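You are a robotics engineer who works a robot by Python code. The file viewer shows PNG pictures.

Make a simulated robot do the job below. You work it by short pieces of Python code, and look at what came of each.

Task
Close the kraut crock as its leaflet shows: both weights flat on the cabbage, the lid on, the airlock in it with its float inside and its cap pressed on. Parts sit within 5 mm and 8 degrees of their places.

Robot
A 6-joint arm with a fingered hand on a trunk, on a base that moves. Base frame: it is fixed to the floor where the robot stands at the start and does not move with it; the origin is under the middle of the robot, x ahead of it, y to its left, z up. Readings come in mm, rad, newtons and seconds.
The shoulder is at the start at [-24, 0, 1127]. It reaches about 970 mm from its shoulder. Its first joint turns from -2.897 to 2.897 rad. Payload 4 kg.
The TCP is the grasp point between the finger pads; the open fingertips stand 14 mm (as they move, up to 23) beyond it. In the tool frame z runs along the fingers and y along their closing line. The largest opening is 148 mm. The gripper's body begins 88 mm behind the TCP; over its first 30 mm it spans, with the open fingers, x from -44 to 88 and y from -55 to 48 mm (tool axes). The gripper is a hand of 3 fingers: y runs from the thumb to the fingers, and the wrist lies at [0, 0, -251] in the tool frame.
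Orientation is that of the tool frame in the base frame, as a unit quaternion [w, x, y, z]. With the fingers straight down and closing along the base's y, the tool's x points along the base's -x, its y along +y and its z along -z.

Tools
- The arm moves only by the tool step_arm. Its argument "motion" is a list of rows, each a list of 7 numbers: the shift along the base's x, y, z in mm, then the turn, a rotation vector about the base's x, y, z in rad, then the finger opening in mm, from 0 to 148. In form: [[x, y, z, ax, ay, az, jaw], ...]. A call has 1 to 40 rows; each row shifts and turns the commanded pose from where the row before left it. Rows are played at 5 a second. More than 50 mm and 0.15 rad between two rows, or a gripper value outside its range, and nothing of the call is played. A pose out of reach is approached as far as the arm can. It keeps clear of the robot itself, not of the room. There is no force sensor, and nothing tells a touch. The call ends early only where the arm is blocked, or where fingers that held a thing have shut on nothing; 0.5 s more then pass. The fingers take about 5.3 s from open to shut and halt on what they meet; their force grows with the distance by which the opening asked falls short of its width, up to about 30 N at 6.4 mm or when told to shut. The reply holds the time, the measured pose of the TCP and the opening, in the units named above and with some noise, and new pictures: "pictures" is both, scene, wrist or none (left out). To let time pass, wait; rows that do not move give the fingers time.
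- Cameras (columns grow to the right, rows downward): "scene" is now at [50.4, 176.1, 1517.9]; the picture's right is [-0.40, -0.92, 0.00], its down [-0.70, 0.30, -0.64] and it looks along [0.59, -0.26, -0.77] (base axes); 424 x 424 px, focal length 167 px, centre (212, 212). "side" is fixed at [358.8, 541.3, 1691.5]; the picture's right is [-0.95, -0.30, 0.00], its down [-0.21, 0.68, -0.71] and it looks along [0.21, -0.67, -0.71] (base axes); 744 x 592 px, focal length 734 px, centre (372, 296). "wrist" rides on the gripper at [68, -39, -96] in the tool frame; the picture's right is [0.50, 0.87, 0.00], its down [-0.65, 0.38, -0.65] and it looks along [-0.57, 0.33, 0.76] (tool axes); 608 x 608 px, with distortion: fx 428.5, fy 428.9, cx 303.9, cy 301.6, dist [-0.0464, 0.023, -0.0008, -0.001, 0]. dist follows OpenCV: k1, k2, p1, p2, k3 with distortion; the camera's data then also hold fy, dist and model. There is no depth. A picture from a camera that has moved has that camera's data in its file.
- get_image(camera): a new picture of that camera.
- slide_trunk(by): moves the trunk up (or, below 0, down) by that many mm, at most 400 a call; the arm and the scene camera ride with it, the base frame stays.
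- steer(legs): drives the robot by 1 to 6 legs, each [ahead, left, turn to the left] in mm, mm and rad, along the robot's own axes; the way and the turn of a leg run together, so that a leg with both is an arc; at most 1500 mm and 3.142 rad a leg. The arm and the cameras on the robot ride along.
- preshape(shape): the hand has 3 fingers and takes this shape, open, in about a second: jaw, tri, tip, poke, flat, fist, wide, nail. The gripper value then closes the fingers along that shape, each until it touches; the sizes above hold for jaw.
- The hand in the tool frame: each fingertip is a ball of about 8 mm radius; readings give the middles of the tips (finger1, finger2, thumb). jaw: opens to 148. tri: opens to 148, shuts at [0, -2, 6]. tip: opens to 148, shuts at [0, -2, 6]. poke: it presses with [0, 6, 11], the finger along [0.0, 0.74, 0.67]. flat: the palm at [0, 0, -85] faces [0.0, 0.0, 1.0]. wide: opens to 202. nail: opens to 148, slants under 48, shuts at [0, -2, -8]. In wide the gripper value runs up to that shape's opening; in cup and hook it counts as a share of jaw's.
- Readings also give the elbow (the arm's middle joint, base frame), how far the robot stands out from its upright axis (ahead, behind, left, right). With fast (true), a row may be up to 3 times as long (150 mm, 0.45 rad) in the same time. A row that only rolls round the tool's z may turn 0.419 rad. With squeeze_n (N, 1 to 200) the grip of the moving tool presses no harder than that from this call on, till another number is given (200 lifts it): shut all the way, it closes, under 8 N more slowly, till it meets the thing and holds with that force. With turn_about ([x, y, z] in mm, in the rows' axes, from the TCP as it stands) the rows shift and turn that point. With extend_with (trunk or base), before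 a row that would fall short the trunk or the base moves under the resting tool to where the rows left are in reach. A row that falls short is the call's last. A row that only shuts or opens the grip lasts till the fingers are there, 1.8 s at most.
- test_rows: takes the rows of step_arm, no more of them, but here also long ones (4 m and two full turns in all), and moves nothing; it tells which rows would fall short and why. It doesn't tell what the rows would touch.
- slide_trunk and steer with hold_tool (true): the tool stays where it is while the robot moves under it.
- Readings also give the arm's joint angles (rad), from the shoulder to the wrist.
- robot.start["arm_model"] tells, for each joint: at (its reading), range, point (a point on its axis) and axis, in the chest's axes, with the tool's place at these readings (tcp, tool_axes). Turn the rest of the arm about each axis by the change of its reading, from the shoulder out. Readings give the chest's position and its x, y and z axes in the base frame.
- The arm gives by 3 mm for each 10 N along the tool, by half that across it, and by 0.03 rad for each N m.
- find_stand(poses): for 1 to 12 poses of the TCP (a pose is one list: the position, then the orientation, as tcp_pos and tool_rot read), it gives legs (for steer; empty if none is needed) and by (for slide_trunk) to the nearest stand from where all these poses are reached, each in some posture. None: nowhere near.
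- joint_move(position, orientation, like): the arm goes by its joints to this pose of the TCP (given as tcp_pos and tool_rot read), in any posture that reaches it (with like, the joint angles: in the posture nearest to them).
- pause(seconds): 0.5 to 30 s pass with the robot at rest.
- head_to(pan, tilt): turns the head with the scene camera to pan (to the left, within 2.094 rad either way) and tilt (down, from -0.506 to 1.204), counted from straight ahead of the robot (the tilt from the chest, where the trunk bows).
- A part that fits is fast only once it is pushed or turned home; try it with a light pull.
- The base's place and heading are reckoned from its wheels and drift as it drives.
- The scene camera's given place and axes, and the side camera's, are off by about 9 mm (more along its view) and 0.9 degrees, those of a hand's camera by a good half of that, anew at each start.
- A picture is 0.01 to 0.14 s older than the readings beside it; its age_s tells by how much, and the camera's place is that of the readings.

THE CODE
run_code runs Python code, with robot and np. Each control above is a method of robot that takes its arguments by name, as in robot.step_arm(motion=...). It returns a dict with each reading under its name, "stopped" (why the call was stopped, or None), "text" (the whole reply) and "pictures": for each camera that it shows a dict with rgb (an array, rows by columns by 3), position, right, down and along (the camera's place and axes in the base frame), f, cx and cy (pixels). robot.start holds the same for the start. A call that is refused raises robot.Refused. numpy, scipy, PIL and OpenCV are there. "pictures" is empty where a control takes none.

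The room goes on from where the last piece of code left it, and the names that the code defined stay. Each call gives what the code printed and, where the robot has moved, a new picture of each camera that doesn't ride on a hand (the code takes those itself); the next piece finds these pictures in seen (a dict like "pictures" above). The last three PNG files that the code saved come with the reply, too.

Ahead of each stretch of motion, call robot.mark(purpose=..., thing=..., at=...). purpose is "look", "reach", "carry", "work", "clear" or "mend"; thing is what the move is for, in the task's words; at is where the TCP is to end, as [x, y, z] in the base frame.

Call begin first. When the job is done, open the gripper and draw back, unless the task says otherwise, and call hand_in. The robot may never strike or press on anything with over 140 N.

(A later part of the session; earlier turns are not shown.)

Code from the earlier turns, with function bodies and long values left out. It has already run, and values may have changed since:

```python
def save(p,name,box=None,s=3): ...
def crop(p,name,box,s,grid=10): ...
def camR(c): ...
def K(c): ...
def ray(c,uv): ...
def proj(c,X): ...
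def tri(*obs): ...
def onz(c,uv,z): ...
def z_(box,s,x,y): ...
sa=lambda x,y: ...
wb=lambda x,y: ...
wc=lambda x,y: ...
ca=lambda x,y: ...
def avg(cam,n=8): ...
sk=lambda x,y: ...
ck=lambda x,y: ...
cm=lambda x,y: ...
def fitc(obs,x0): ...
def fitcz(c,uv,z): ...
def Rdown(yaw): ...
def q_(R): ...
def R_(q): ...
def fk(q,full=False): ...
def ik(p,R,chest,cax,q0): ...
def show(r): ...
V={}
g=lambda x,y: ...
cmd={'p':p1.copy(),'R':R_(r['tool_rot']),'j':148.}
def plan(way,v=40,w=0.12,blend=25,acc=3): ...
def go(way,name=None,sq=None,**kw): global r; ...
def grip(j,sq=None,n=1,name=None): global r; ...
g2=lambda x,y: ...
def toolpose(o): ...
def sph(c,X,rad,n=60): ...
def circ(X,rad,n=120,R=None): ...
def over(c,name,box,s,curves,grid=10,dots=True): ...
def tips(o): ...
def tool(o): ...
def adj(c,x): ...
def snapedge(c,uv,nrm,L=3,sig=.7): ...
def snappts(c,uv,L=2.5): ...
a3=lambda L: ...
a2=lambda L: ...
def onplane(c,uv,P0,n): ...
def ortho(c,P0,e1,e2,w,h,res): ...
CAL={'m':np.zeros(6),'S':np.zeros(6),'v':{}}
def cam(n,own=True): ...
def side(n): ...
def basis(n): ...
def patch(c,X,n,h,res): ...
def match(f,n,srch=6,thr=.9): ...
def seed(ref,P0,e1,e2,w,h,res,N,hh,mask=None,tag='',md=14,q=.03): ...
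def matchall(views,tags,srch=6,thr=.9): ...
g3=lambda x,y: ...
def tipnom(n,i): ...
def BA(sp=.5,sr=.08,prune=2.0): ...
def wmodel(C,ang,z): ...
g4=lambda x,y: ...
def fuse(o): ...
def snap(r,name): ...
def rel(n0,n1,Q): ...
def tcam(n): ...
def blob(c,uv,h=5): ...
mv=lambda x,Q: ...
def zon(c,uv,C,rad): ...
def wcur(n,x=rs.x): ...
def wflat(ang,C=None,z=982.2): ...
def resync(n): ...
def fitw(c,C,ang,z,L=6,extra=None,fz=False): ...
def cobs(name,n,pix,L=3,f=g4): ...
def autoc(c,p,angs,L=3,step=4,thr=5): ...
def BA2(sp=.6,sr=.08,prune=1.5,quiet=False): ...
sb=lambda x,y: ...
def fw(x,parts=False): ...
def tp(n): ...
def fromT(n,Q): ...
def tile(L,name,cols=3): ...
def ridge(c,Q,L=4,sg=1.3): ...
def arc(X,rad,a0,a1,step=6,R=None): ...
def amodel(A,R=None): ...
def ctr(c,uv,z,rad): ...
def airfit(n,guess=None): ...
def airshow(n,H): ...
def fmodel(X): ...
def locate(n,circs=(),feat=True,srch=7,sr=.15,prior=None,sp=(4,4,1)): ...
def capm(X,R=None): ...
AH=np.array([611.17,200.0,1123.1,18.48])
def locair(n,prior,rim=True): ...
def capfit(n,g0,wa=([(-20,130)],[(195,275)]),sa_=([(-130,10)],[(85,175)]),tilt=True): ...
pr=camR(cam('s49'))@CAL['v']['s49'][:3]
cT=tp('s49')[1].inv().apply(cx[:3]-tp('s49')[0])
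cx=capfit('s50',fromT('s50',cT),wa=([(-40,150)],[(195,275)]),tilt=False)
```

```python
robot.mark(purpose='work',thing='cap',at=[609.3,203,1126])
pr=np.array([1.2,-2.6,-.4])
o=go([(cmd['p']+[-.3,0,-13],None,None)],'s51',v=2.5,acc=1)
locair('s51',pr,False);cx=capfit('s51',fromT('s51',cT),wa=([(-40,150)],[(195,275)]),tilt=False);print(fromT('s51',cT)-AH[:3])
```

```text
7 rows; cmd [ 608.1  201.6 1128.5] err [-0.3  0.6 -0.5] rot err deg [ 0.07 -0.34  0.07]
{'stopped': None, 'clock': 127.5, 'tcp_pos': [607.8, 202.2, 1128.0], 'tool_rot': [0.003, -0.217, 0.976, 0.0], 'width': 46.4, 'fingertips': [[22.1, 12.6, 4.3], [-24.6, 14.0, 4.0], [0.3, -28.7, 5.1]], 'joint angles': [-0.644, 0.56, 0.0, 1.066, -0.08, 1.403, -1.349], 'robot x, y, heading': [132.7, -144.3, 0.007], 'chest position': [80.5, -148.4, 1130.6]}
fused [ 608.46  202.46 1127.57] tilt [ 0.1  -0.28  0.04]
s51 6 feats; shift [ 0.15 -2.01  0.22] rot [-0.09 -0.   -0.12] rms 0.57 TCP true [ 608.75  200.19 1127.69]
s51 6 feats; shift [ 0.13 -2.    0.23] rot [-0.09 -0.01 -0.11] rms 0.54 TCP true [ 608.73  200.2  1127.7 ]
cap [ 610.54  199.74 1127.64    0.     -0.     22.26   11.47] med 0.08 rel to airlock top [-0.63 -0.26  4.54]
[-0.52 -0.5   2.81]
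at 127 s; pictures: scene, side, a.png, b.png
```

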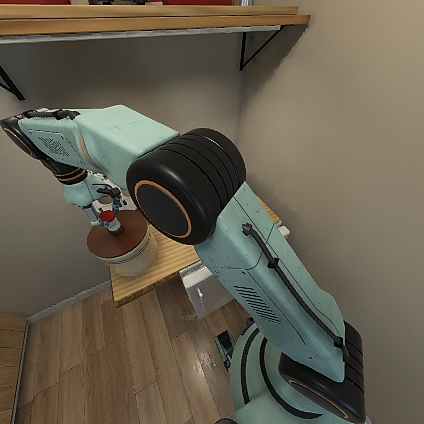

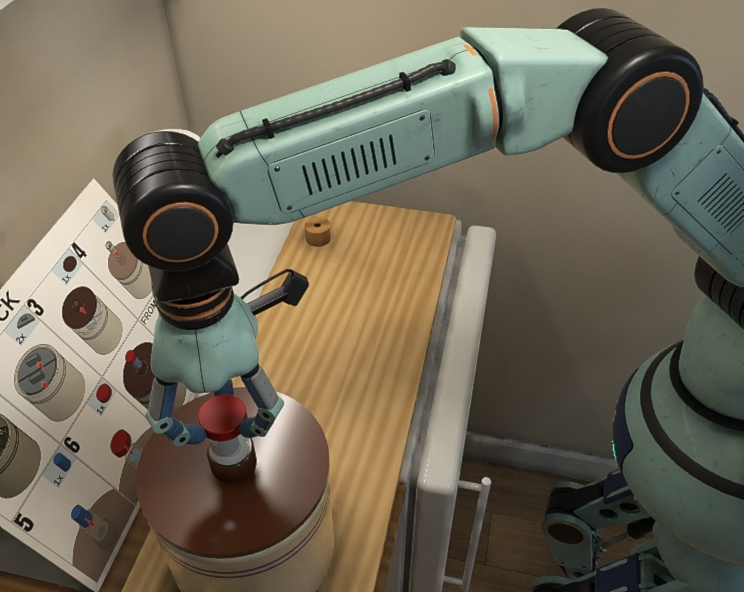

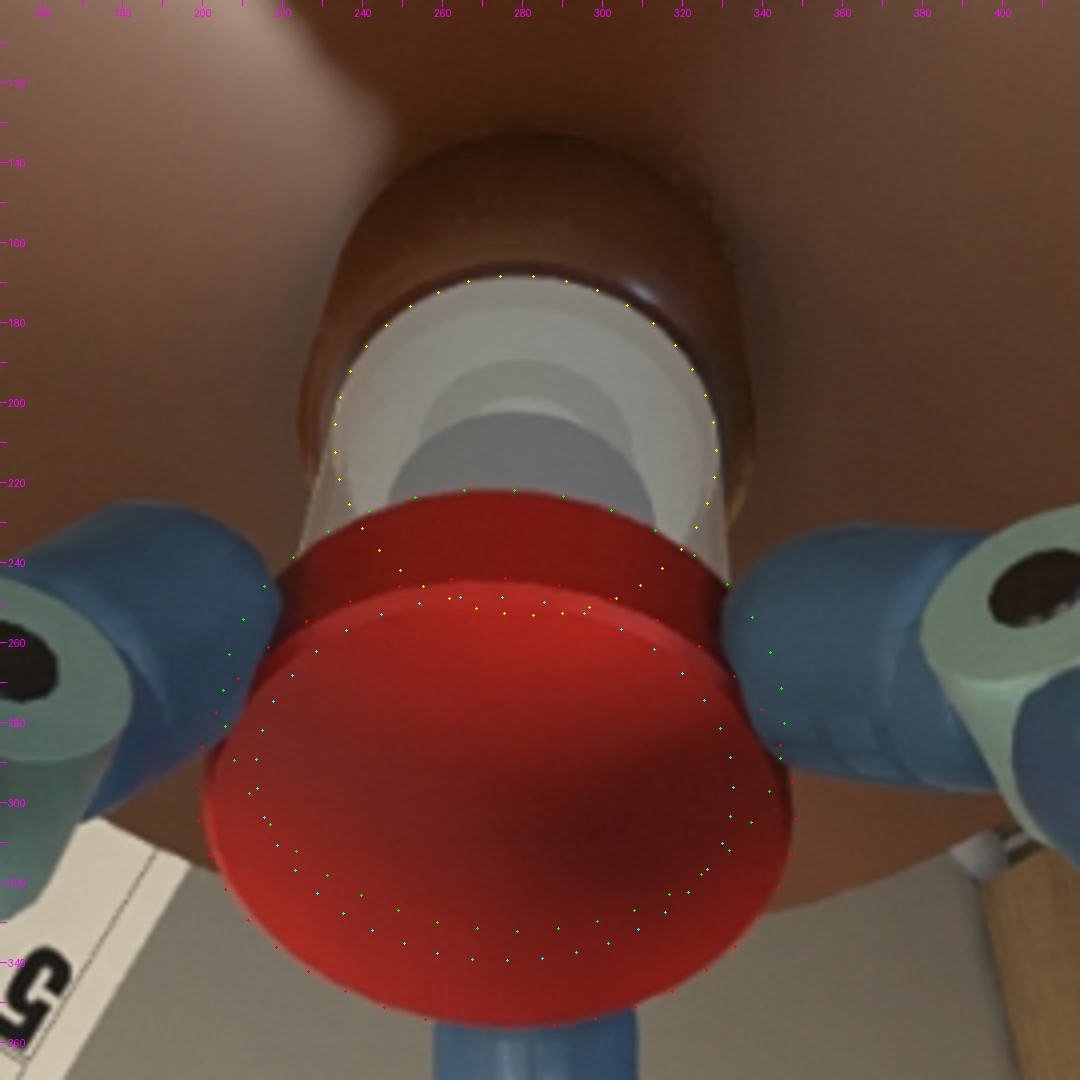

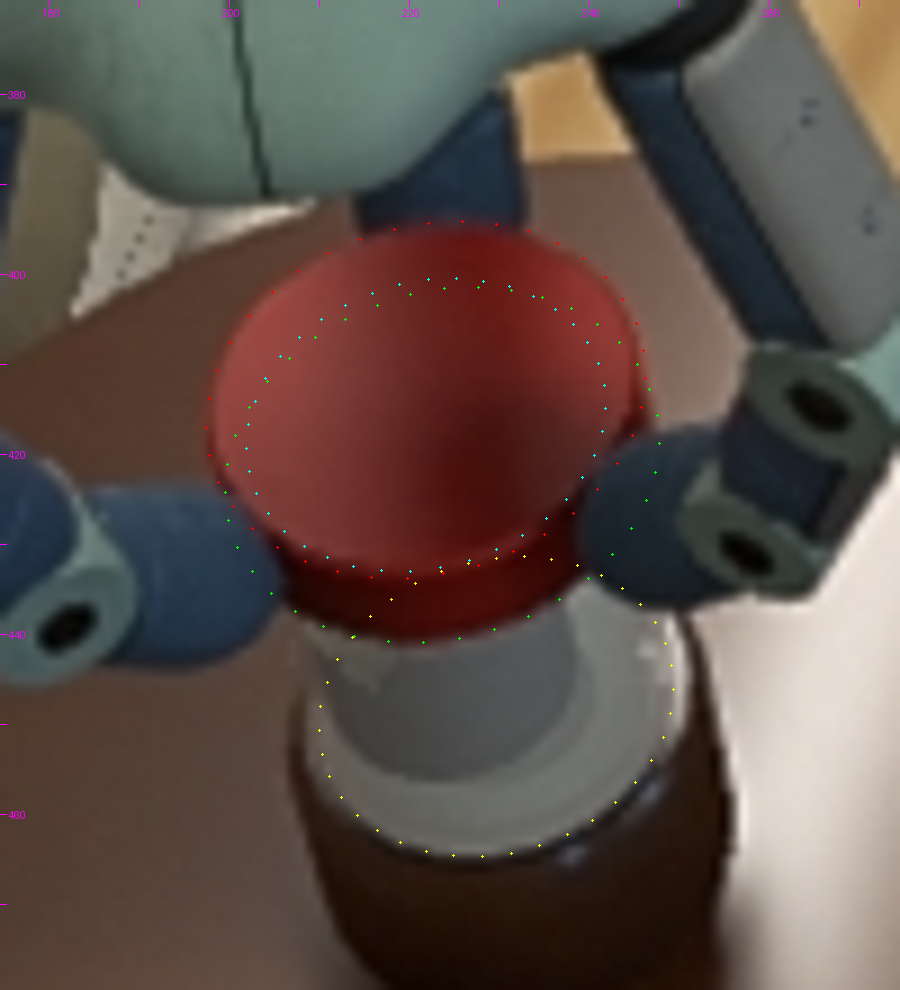

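```python
o=go([(cmd['p']+[.6,.2,-8],None,None)],'s52',sq=22,v=2,acc=1)
locair('s52',pr,False);cx=capfit('s52',np.r_[AH[:2],cx[2]-1.5],wa=([(-40,150)],[(195,275)]),tilt=False);print(fromT('s52',cT)-AH[:3])
```

```text
6 rows; cmd [ 608.7  201.8 1120.5] err [-0.1  0.1  3.7] rot err deg [ 0.1  -0.45  0.07]
{'stopped': None, 'clock': 128.9, 'tcp_pos': [608.6, 201.9, 1124.2], 'tool_rot': [0.004, -0.217, 0.976, 0.0], 'width': 45.2, 'fingertips': [[21.2, 13.0, 3.1], [-23.4, 13.9, 3.8], [0.1, -28.5, 4.8]], 'joint angles': [-0.644, 0.564, 0.0, 1.072, -0.084, 1.395, -1.349], 'robot x, y, heading': [132.7, -144.3, 0.007], 'chest position': [80.0, -148.9, 1130.6]}
fused [ 608.36  202.2  1124.89] tilt [ 0.09 -0.46  0.  ]
s52 6 feats; shift [ 0.78 -2.07  0.06] rot [-0.11 -0.05 -0.06] rms 0.81 TCP true [ 609.28  199.89 1124.87]
s52 6 feats; shift [ 0.79 -2.18  0.2 ] rot [-0.08 -0.04 -0.05] rms 0.45 TCP true [ 609.27  199.83 1125.03]
cap [ 611.03  199.86 1126.55    0.     -0.     22.2    11.62] med 0.08 rel to airlock top [-0.14 -0.14  3.45]
[ 0.03 -0.88  0.14]
at 129 s; pictures: scene, side, a.png, b.png
```

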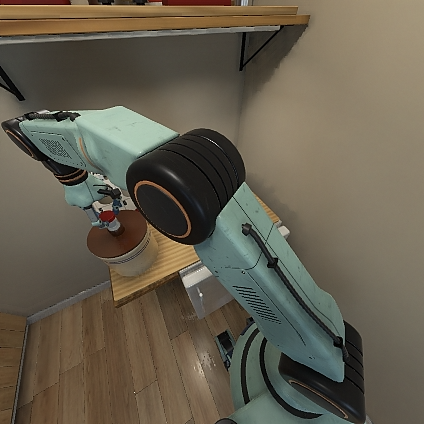

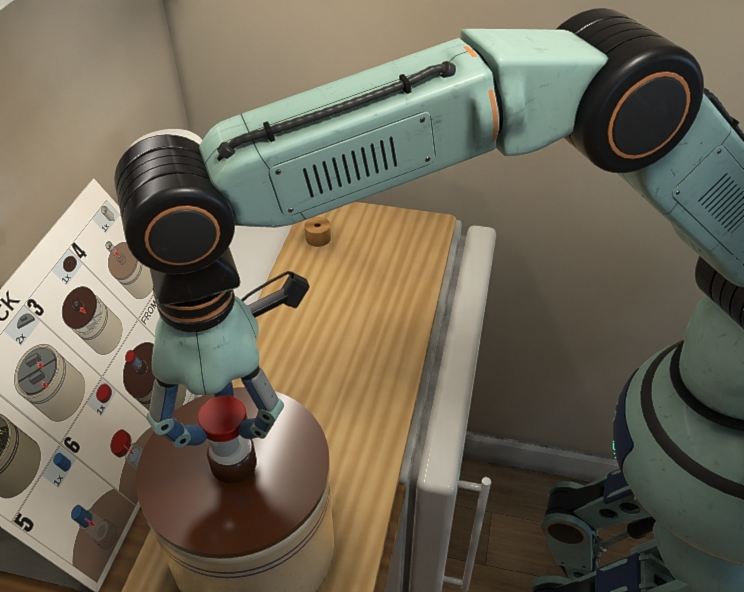

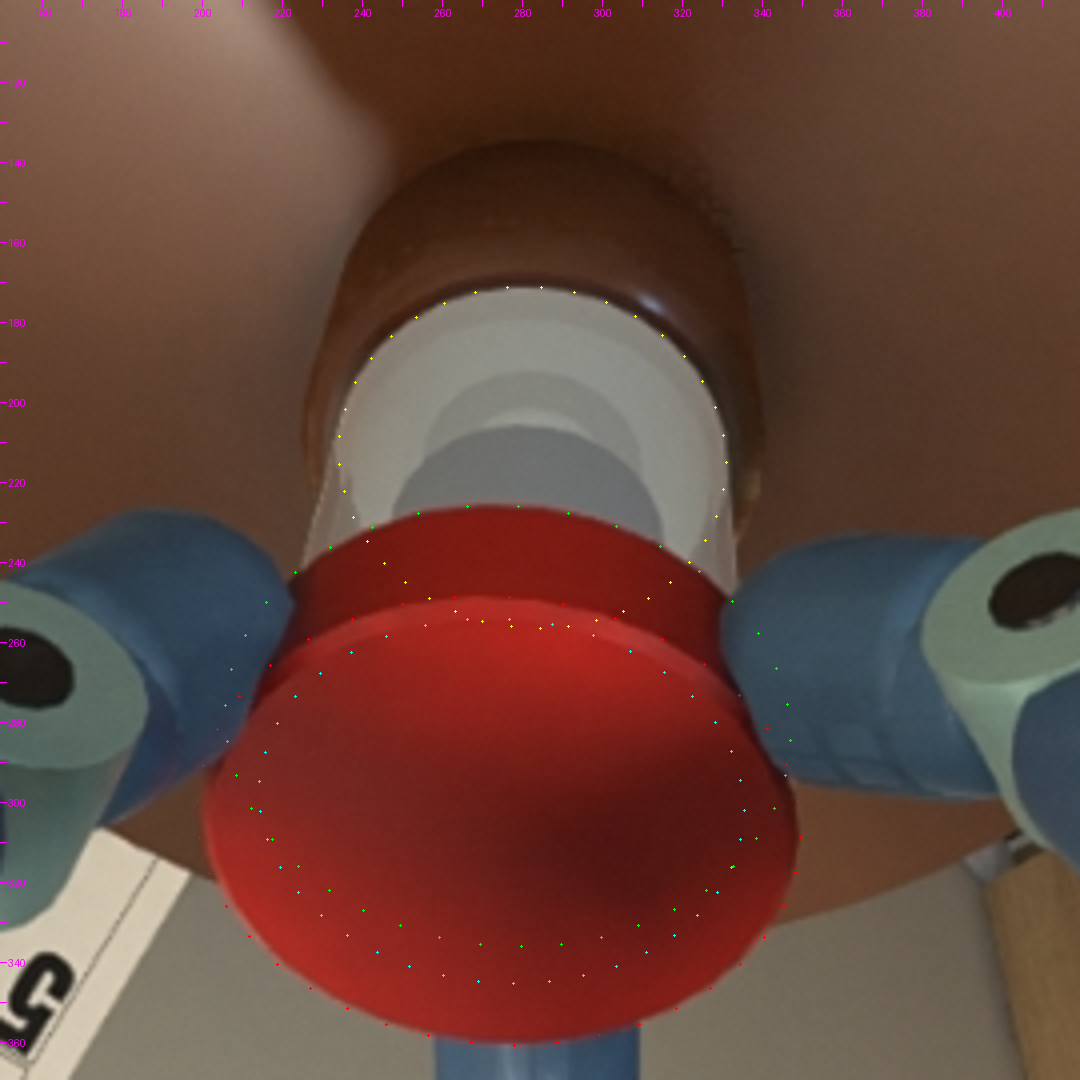

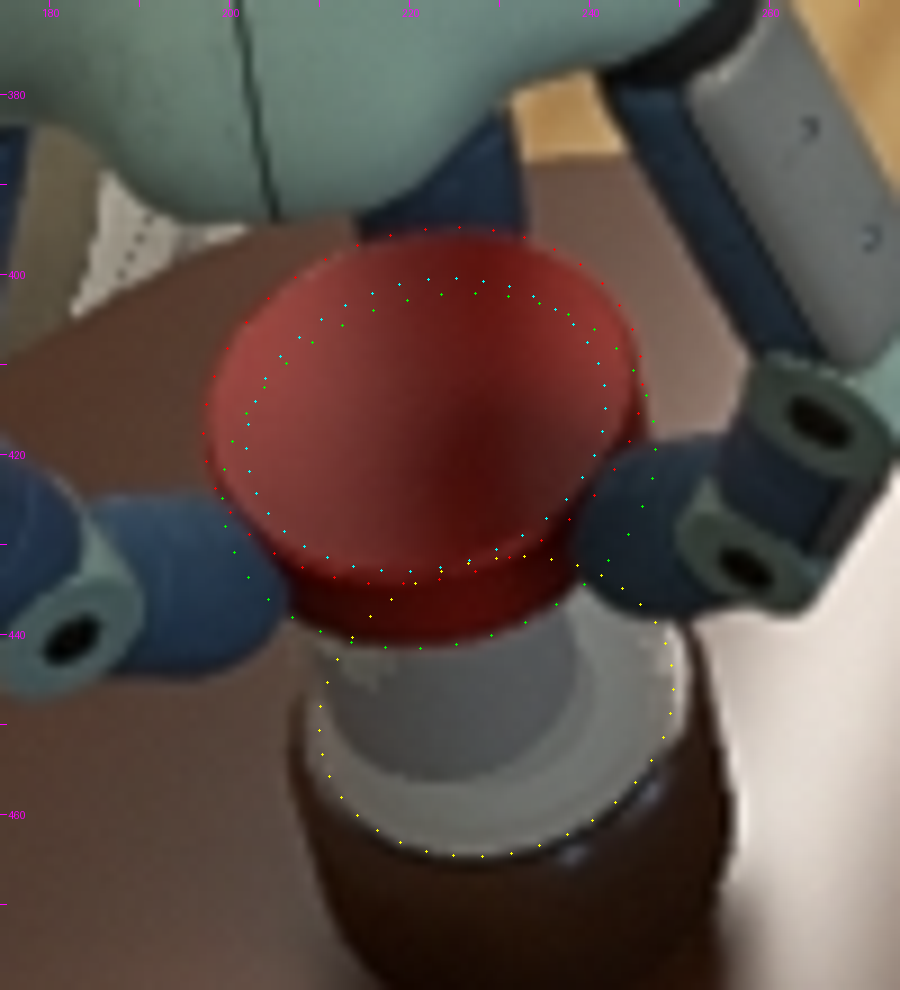

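```python
o=go([(cmd['p']+[0,0,-6.5],None,None)],'s53',sq=28,v=2,acc=1)
locair('s53',pr,False);cx=capfit('s53',np.r_[AH[:2],cx[2]-.7],wa=([(-40,150)],[(195,275)]),tilt=False);print(fromT('s53',cT)-AH[:3])
def sideedges(n):
    c=V[n]['side'];return snapedge(c,np.array([[221,441.],[226,395],[197.5,416],[246.5,414],[227,465],[222,557.5]]),np.array([[0,1.],[0,1],[1,0],[1,0],[0,1],[0,1]]),2.5)[0][[0,1,2,3,4,5],[1,1,0,0,1,1]]
for n in('s51','s52','s53'):print(n,sideedges(n))
```

```text
5 rows; cmd [ 608.7  201.8 1114. ] err [-0.2  0.6  9.9] rot err deg [ 0.1  -0.45  0.07]
{'stopped': None, 'clock': 130.1, 'tcp_pos': [608.5, 202.4, 1123.9], 'tool_rot': [0.004, -0.217, 0.976, 0.0], 'width': 46.3, 'fingertips': [[20.8, 13.6, 3.2], [-23.5, 15.3, 2.9], [0.0, -27.0, 4.2]], 'joint angles': [-0.642, 0.567, 0.0, 1.072, -0.084, 1.393, -1.349], 'robot x, y, heading': [132.7, -144.3, 0.007], 'chest position': [78.5, -149.4, 1131.4]}
fused [ 607.85  202.57 1123.67] tilt [ 0.04 -0.45  0.08]
s53 6 feats; shift [ 1.25 -2.59 -0.2 ] rot [-0.06 -0.1  -0.1 ] rms 0.85 TCP true [ 609.39  199.78 1123.5 ]
s53 6 feats; shift [ 1.33 -2.64 -0.09] rot [-0.07 -0.09 -0.07] rms 0.58 TCP true [ 609.41  199.73 1123.58]
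cap [ 610.99  199.87 1126.46    0.     -0.     22.24   11.5 ] med 0.07 rel to airlock top [-0.18 -0.13  3.36]
[ 0.17 -0.97 -1.3 ]
s51 [441.   394.5  198.38 246.62 464.62 557.88]
s52 [441.38 395.25 197.75 246.38 464.62 557.88]
s53 [441.5  395.25 197.75 246.25 464.62 557.88]
at 130 s; pictures: scene, side, a.png, b.png
```

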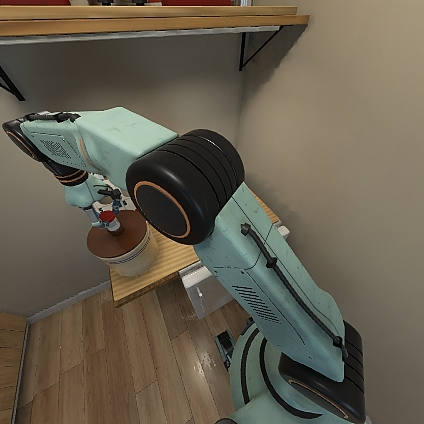

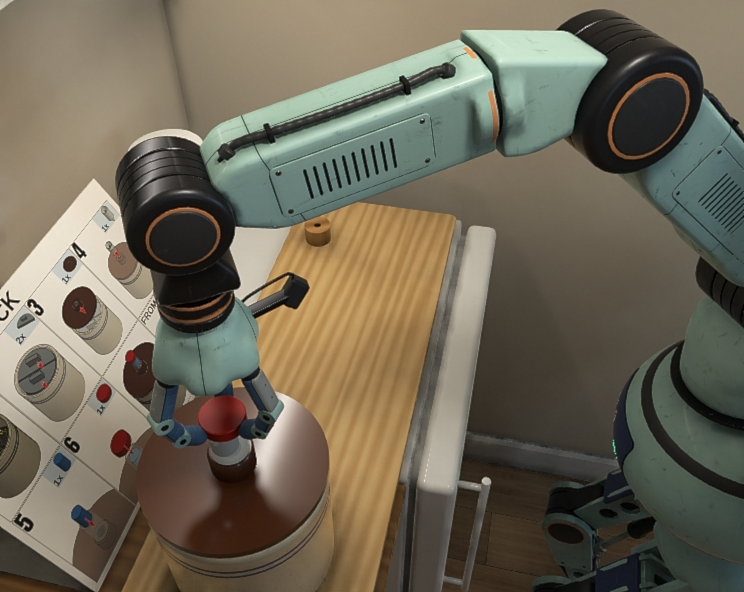

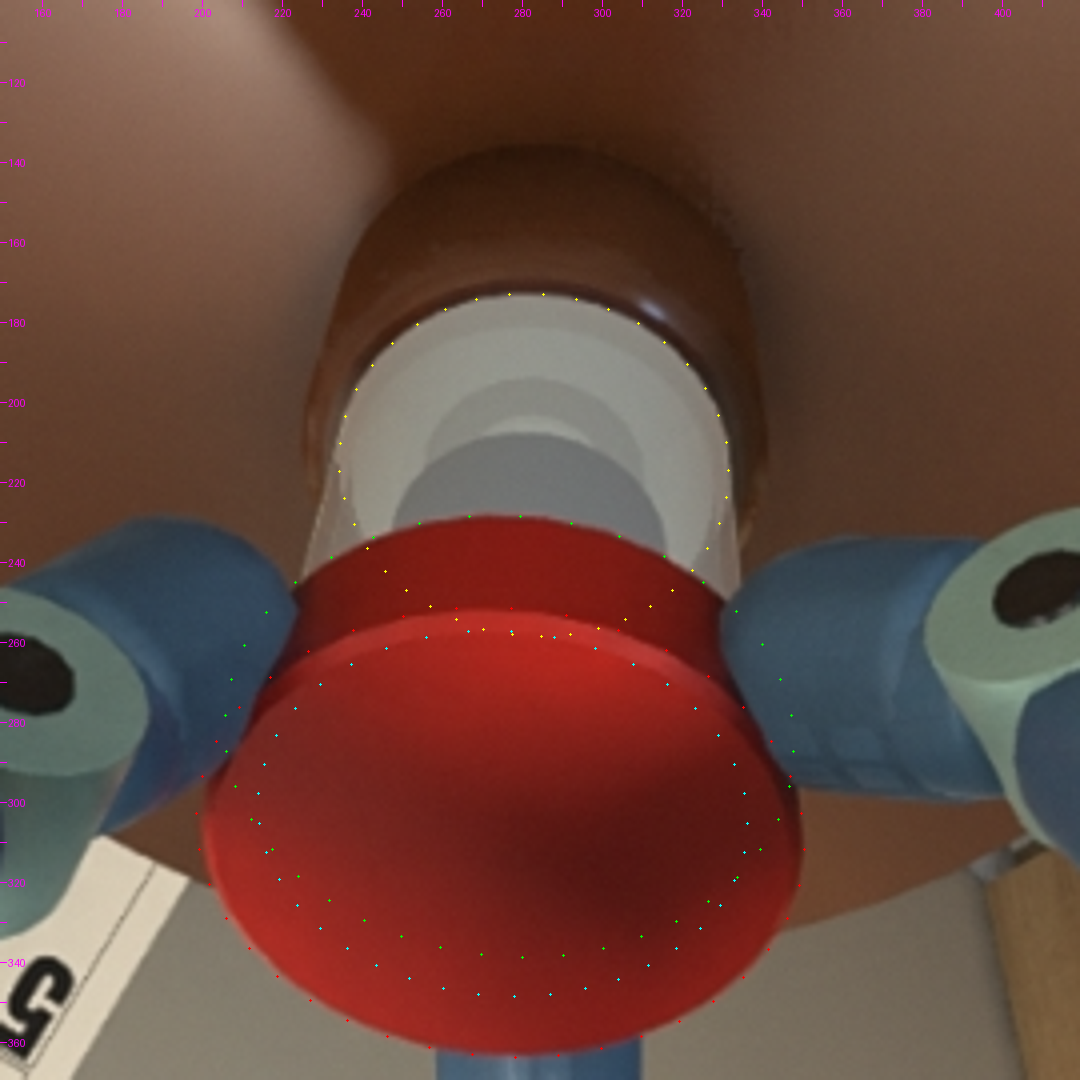

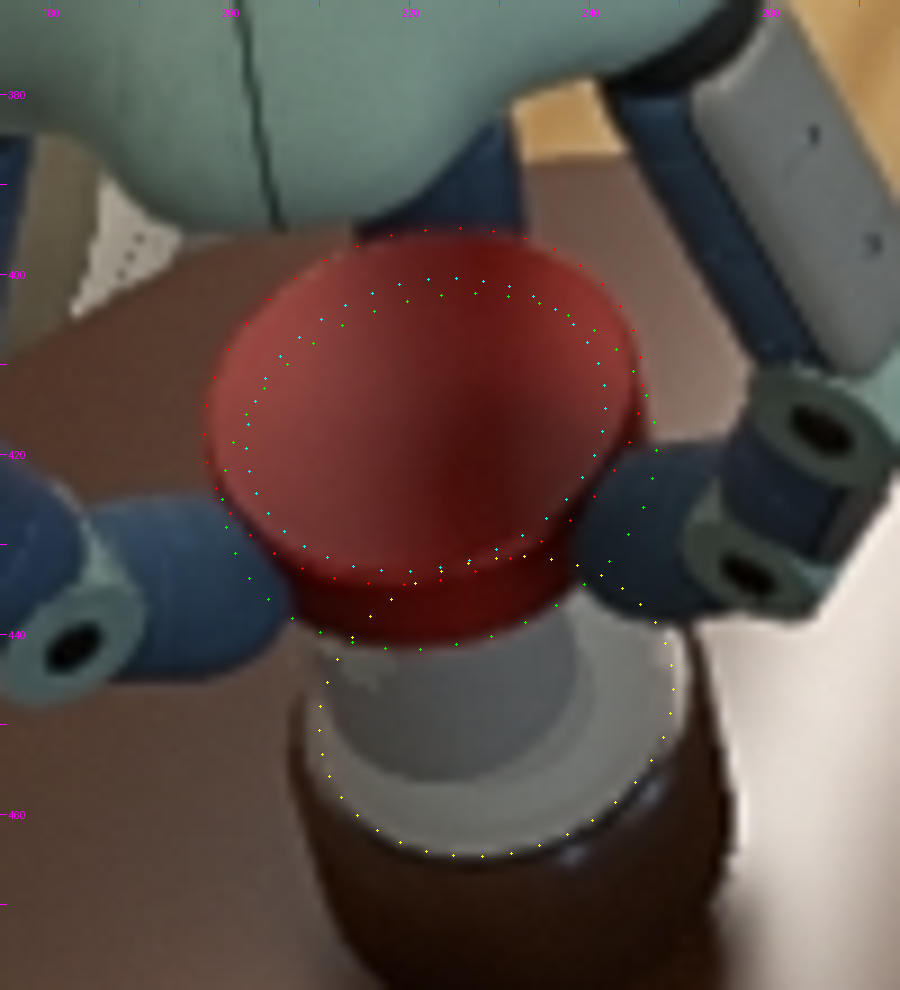

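```python
robot.mark(purpose='work',thing='cap',at=[608.6,202.4,1128])
o=go([(cmd['p']+[0,0,16.3],None,None)],'s54',sq=14,v=4,acc=1.5)
for n in('s51','s52','s53','s54'):print(n,sideedges(n))
locair('s54',pr,False);cx=capfit('s54',np.r_[AH[:2],cx[2]+.5],wa=([(-40,150)],[(195,275)]),tilt=False);print(fromT('s54',cT)-AH[:3])
```

```text
6 rows; cmd [ 608.7  201.8 1130.3] err [-0.8  0.7 -2.8] rot err deg [-0.11 -0.02  0.07]
{'stopped': None, 'clock': 131.5, 'tcp_pos': [607.9, 202.5, 1127.5], 'tool_rot': [0.0, -0.217, 0.976, -0.001], 'width': 45.5, 'fingertips': [[21.0, 13.7, 4.4], [-23.1, 13.2, 5.3], [0.6, -28.5, 4.9]], 'joint angles': [-0.644, 0.567, 0.0, 1.058, -0.08, 1.414, -1.351], 'robot x, y, heading': [132.7, -144.3, 0.007], 'chest position': [79.0, -148.2, 1131.0]}
fused [ 608.12  202.2  1126.97] tilt [-0.14  0.03  0.11]
s51 [441.   394.5  198.38 246.62 464.62 557.88]
s52 [441.38 395.25 197.75 246.38 464.62 557.88]
s53 [441.5  395.25 197.75 246.25 464.62 557.88]
s54 [441.38 395.12 197.75 246.38 464.62 557.88]
s54 6 feats; shift [ 0.92 -1.4  -0.29] rot [-0.17  0.   -0.09] rms 1.06 TCP true [ 609.13  200.43 1126.48]
s54 6 feats; shift [ 0.9  -1.4  -0.22] rot [-0.16  0.01 -0.11] rms 0.51 TCP true [ 609.12  200.43 1126.56]
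cap [ 610.98  199.87 1126.57    0.     -0.     22.21   11.54] med 0.07 rel to airlock top [-0.19 -0.13  3.47]
[-0.14 -0.28  1.66]
at 132 s; pictures: scene, side, a.png, b.png
```

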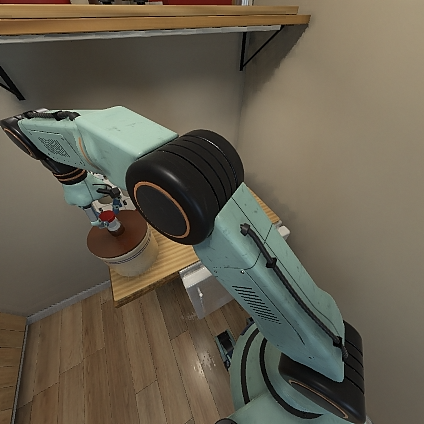

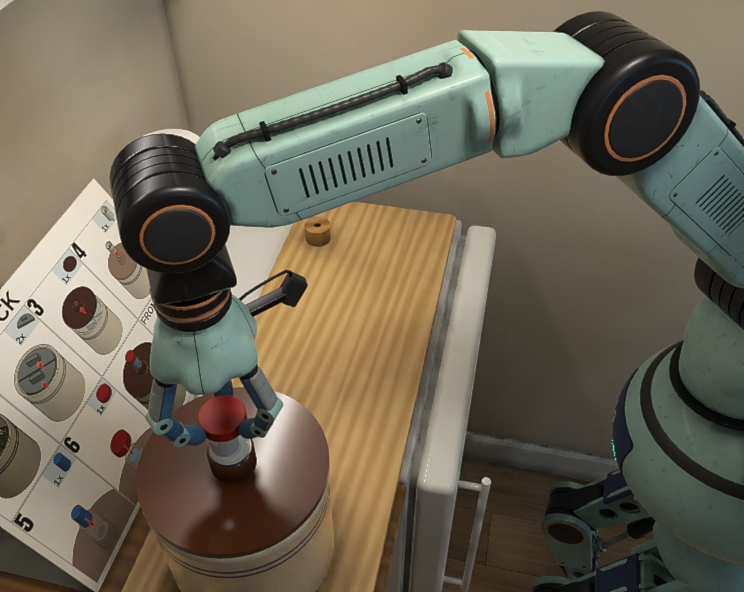

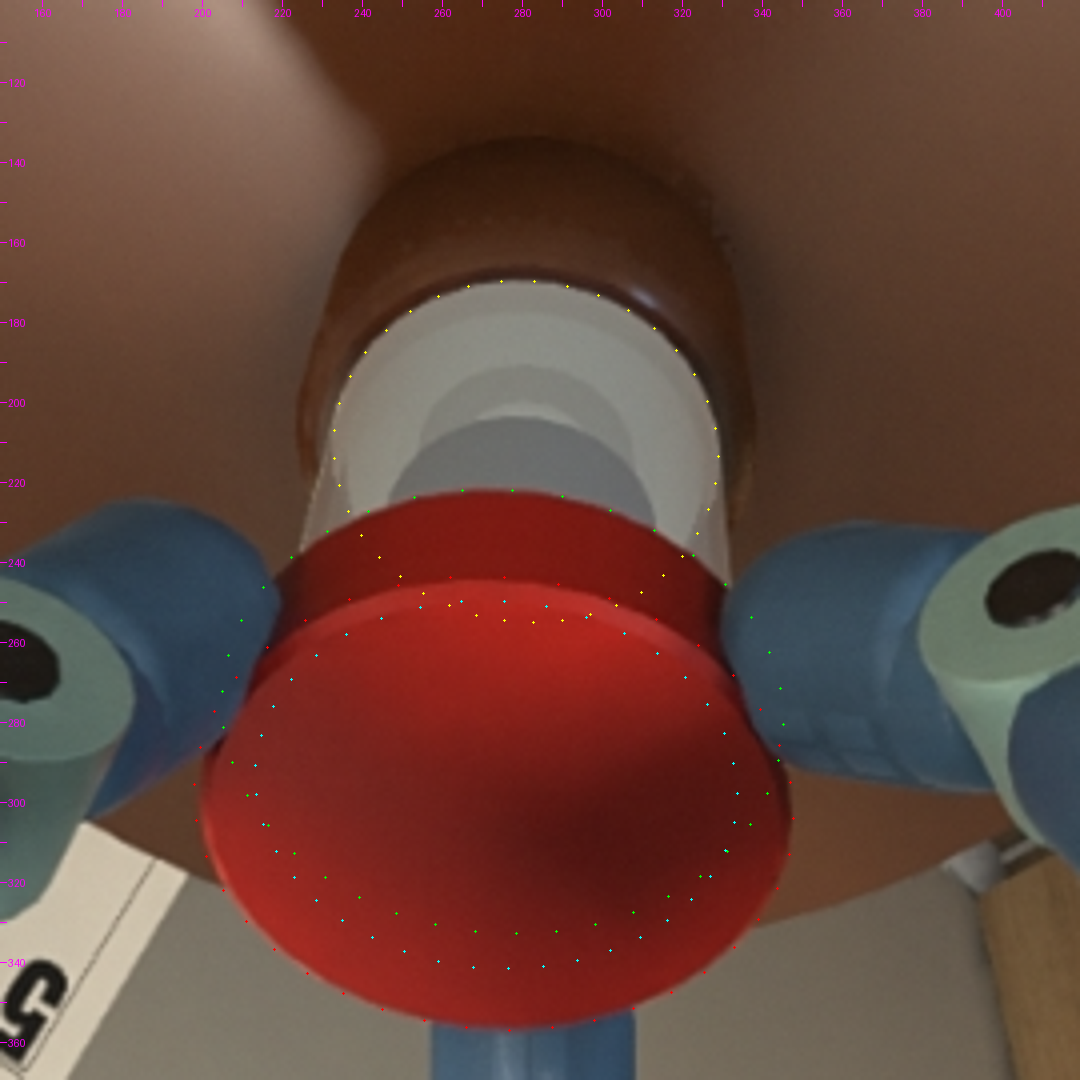

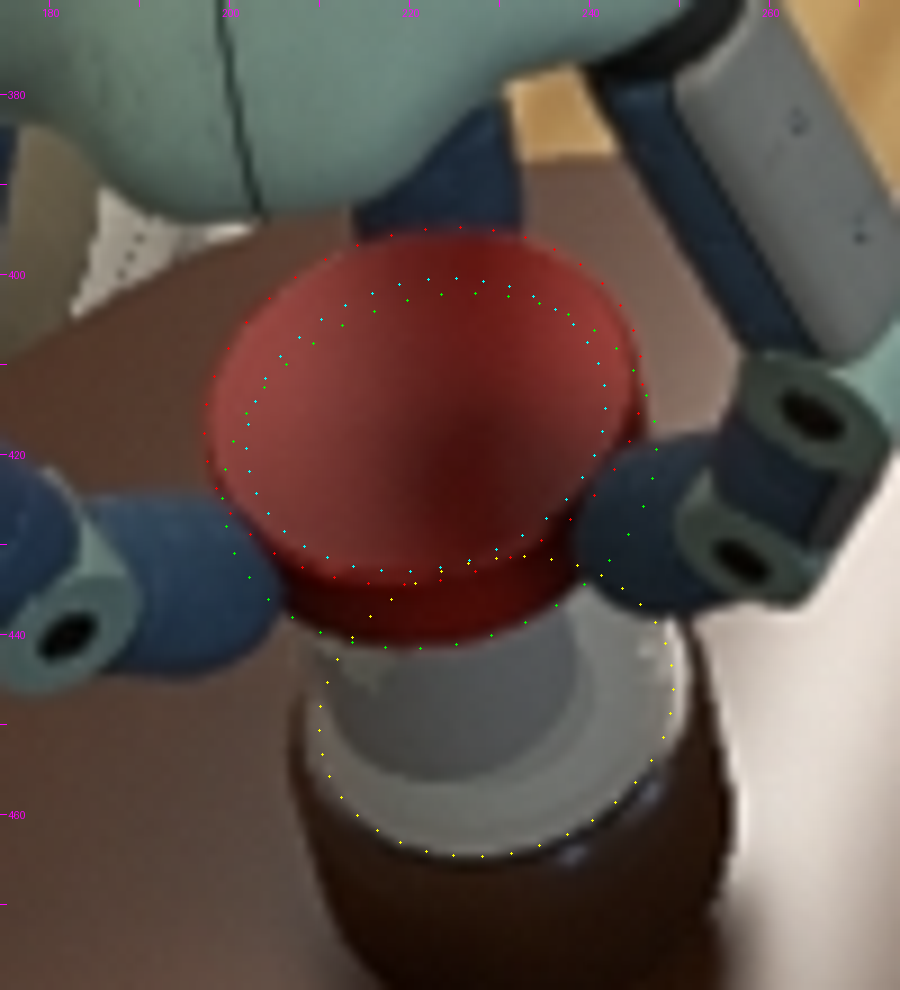

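```python
o=go([(cmd['p']+[0,0,2],None,None)],'s55',v=1.5,acc=.5)
for n in('s53','s54','s55'):print(n,sideedges(n))
for n in('s53','s54','s55'):
    c=V[n]['wrist'];print(n,snapedge(c,np.array([[280,171.],[276,224],[276,358]]),np.array([[0,1.],[0,1],[0,1]]),6)[0][:,1])
locair('s55',pr,False);cx=capfit('s55',np.r_[AH[:2],cx[2]+.5],wa=([(-40,150)],[(195,275)]),tilt=False);print(fromT('s55',cT)-AH[:3])
```

```text
2 rows; cmd [ 608.7  201.8 1132.3] err [ 0.2  1.8 -1.7] rot err deg [0.   0.   0.07]
{'stopped': None, 'clock': 132.2, 'tcp_pos': [608.9, 203.6, 1130.6], 'tool_rot': [0.0, -0.217, 0.976, 0.0], 'width': 45.2, 'fingertips': [[21.0, 13.7, 4.4], [-23.1, 13.2, 5.3], [0.6, -28.5, 4.9]], 'joint angles': [-0.644, 0.567, 0.0, 1.049, -0.08, 1.421, -1.351], 'robot x, y, heading': [132.7, -144.3, 0.007], 'chest position': [78.8, -148.4, 1131.1]}
fused [ 608.51  203.54 1130.08] tilt [ 0.03 -0.    0.09]
s53 [441.5  395.25 197.75 246.25 464.62 557.88]
s54 [441.38 395.12 197.75 246.38 464.62 557.88]
s55 [439.25 393.25 197.5  246.12 464.62 557.88]
s53 [173.12 228.62 363.12]
s54 [169.62 222.25 356.75]
s55 [165.62 222.25 357.25]
s55 6 feats; shift [ 0.56 -2.67  0.35] rot [-0.14 -0.03 -0.16] rms 0.81 TCP true [ 609.3   200.47 1130.3 ]
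s55 6 feats; shift [ 0.6  -2.71  0.43] rot [-0.14 -0.02 -0.15] rms 0.34 TCP true [ 609.31  200.44 1130.37]
cap [ 611.04  199.86 1130.76    0.     -0.     22.23   11.61] med 0.09 rel to airlock top [-0.13 -0.14  7.66]
[ 0.06 -0.26  5.47]
at 132 s; pictures: scene, side, a.png, b.png
```

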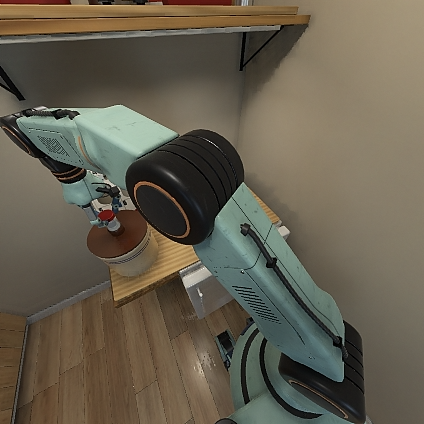

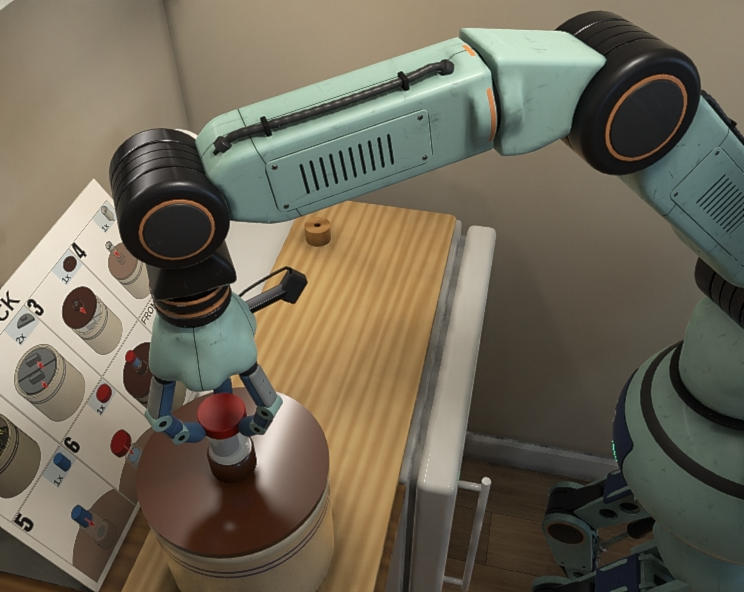

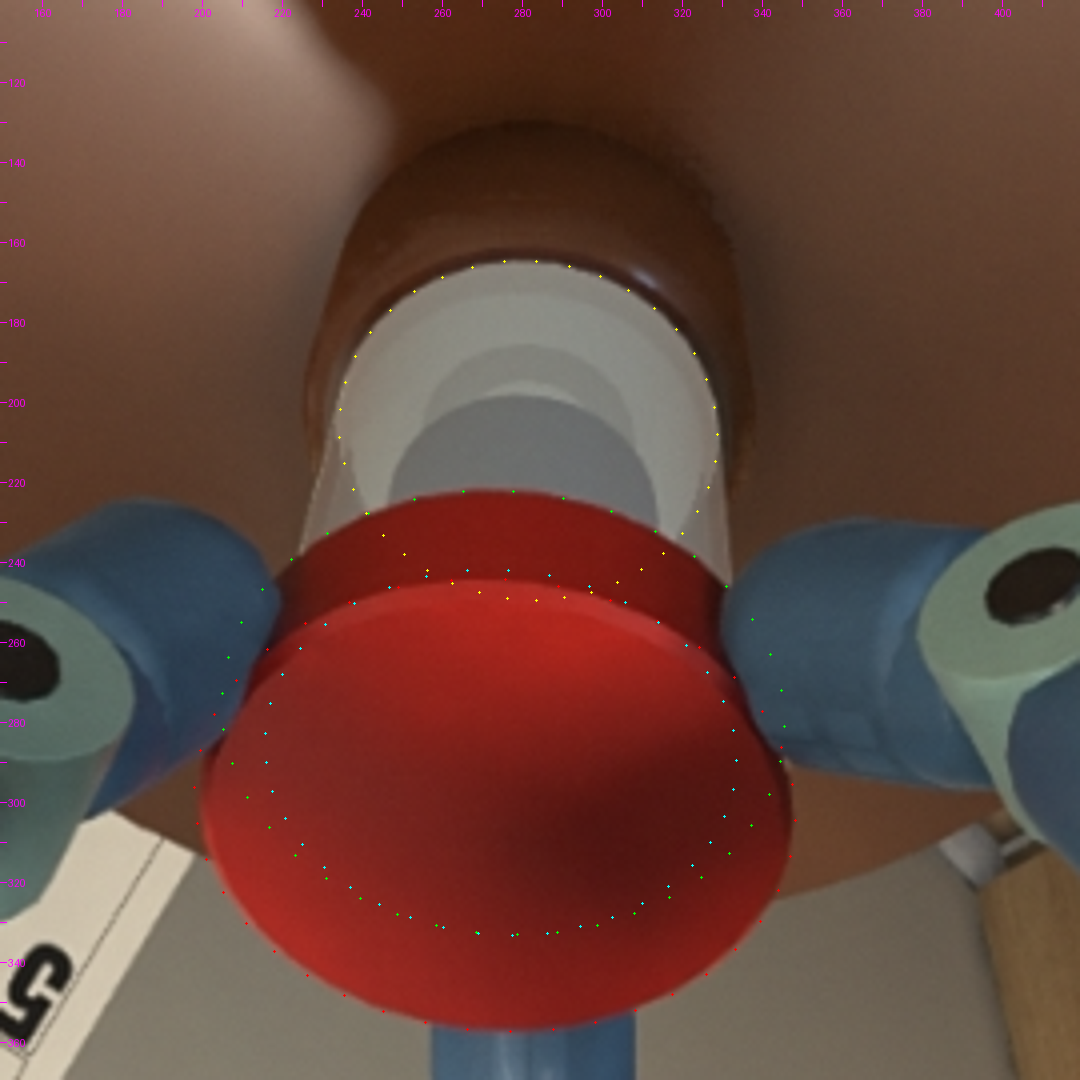

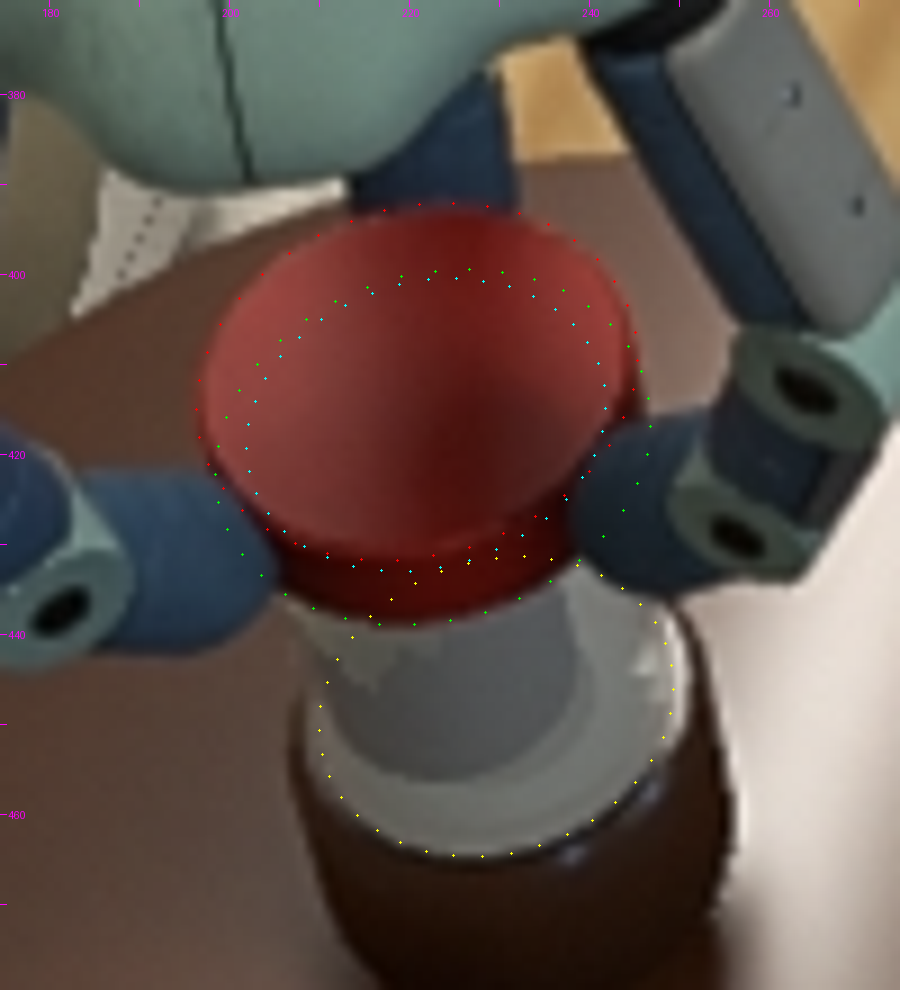

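```python
robot.mark(purpose='mend',thing='cap',at=[608.6,202.4,1124])
cT=tp('s55')[1].inv().apply(cx[:3]-tp('s55')[0])
o=go([(cmd['p']+[0,0,17],None,None)],'s56',v=6,acc=1.5)
locair('s56',pr,True);cx=capfit('s56',fromT('s56',cT),wa=([(-40,150)],[(195,275)]),tilt=False);print(fromT('s56',cT)-AH[:3])
```

```text
5 rows; cmd [ 608.7  201.8 1149.3] err [-0.2  1.5 -2.9] rot err deg [0.   0.   0.07]
{'stopped': None, 'clock': 133.5, 'tcp_pos': [608.5, 203.3, 1146.4], 'tool_rot': [0.0, -0.217, 0.976, 0.0], 'width': 45.2, 'fingertips': [[21.0, 13.7, 4.4], [-23.1, 13.2, 5.3], [0.6, -28.5, 4.9]], 'joint angles': [-0.646, 0.567, 0.0, 1.0, -0.08, 1.468, -1.353], 'robot x, y, heading': [132.7, -144.3, 0.007], 'chest position': [78.7, -148.4, 1131.1]}
fused [ 608.8   202.99 1146.14] tilt [-0.03  0.03  0.09]
s56 7 feats; shift [ 0.72 -2.47  0.26] rot [-0.03 -0.07 -0.19] rms 0.49 TCP true [ 609.86  200.28 1146.44]
s56 7 feats; shift [ 0.77 -2.58  0.28] rot [-0.01 -0.06 -0.18] rms 0.33 TCP true [ 609.89  200.21 1146.46]
cap [ 611.67  199.8  1146.73    0.     -0.     22.23   12.02] med 0.12 rel to airlock top [ 0.5  -0.2  23.63]
[ 0.44 -0.37 23.75]
at 133 s; pictures: scene, side, a.png, b.png
```

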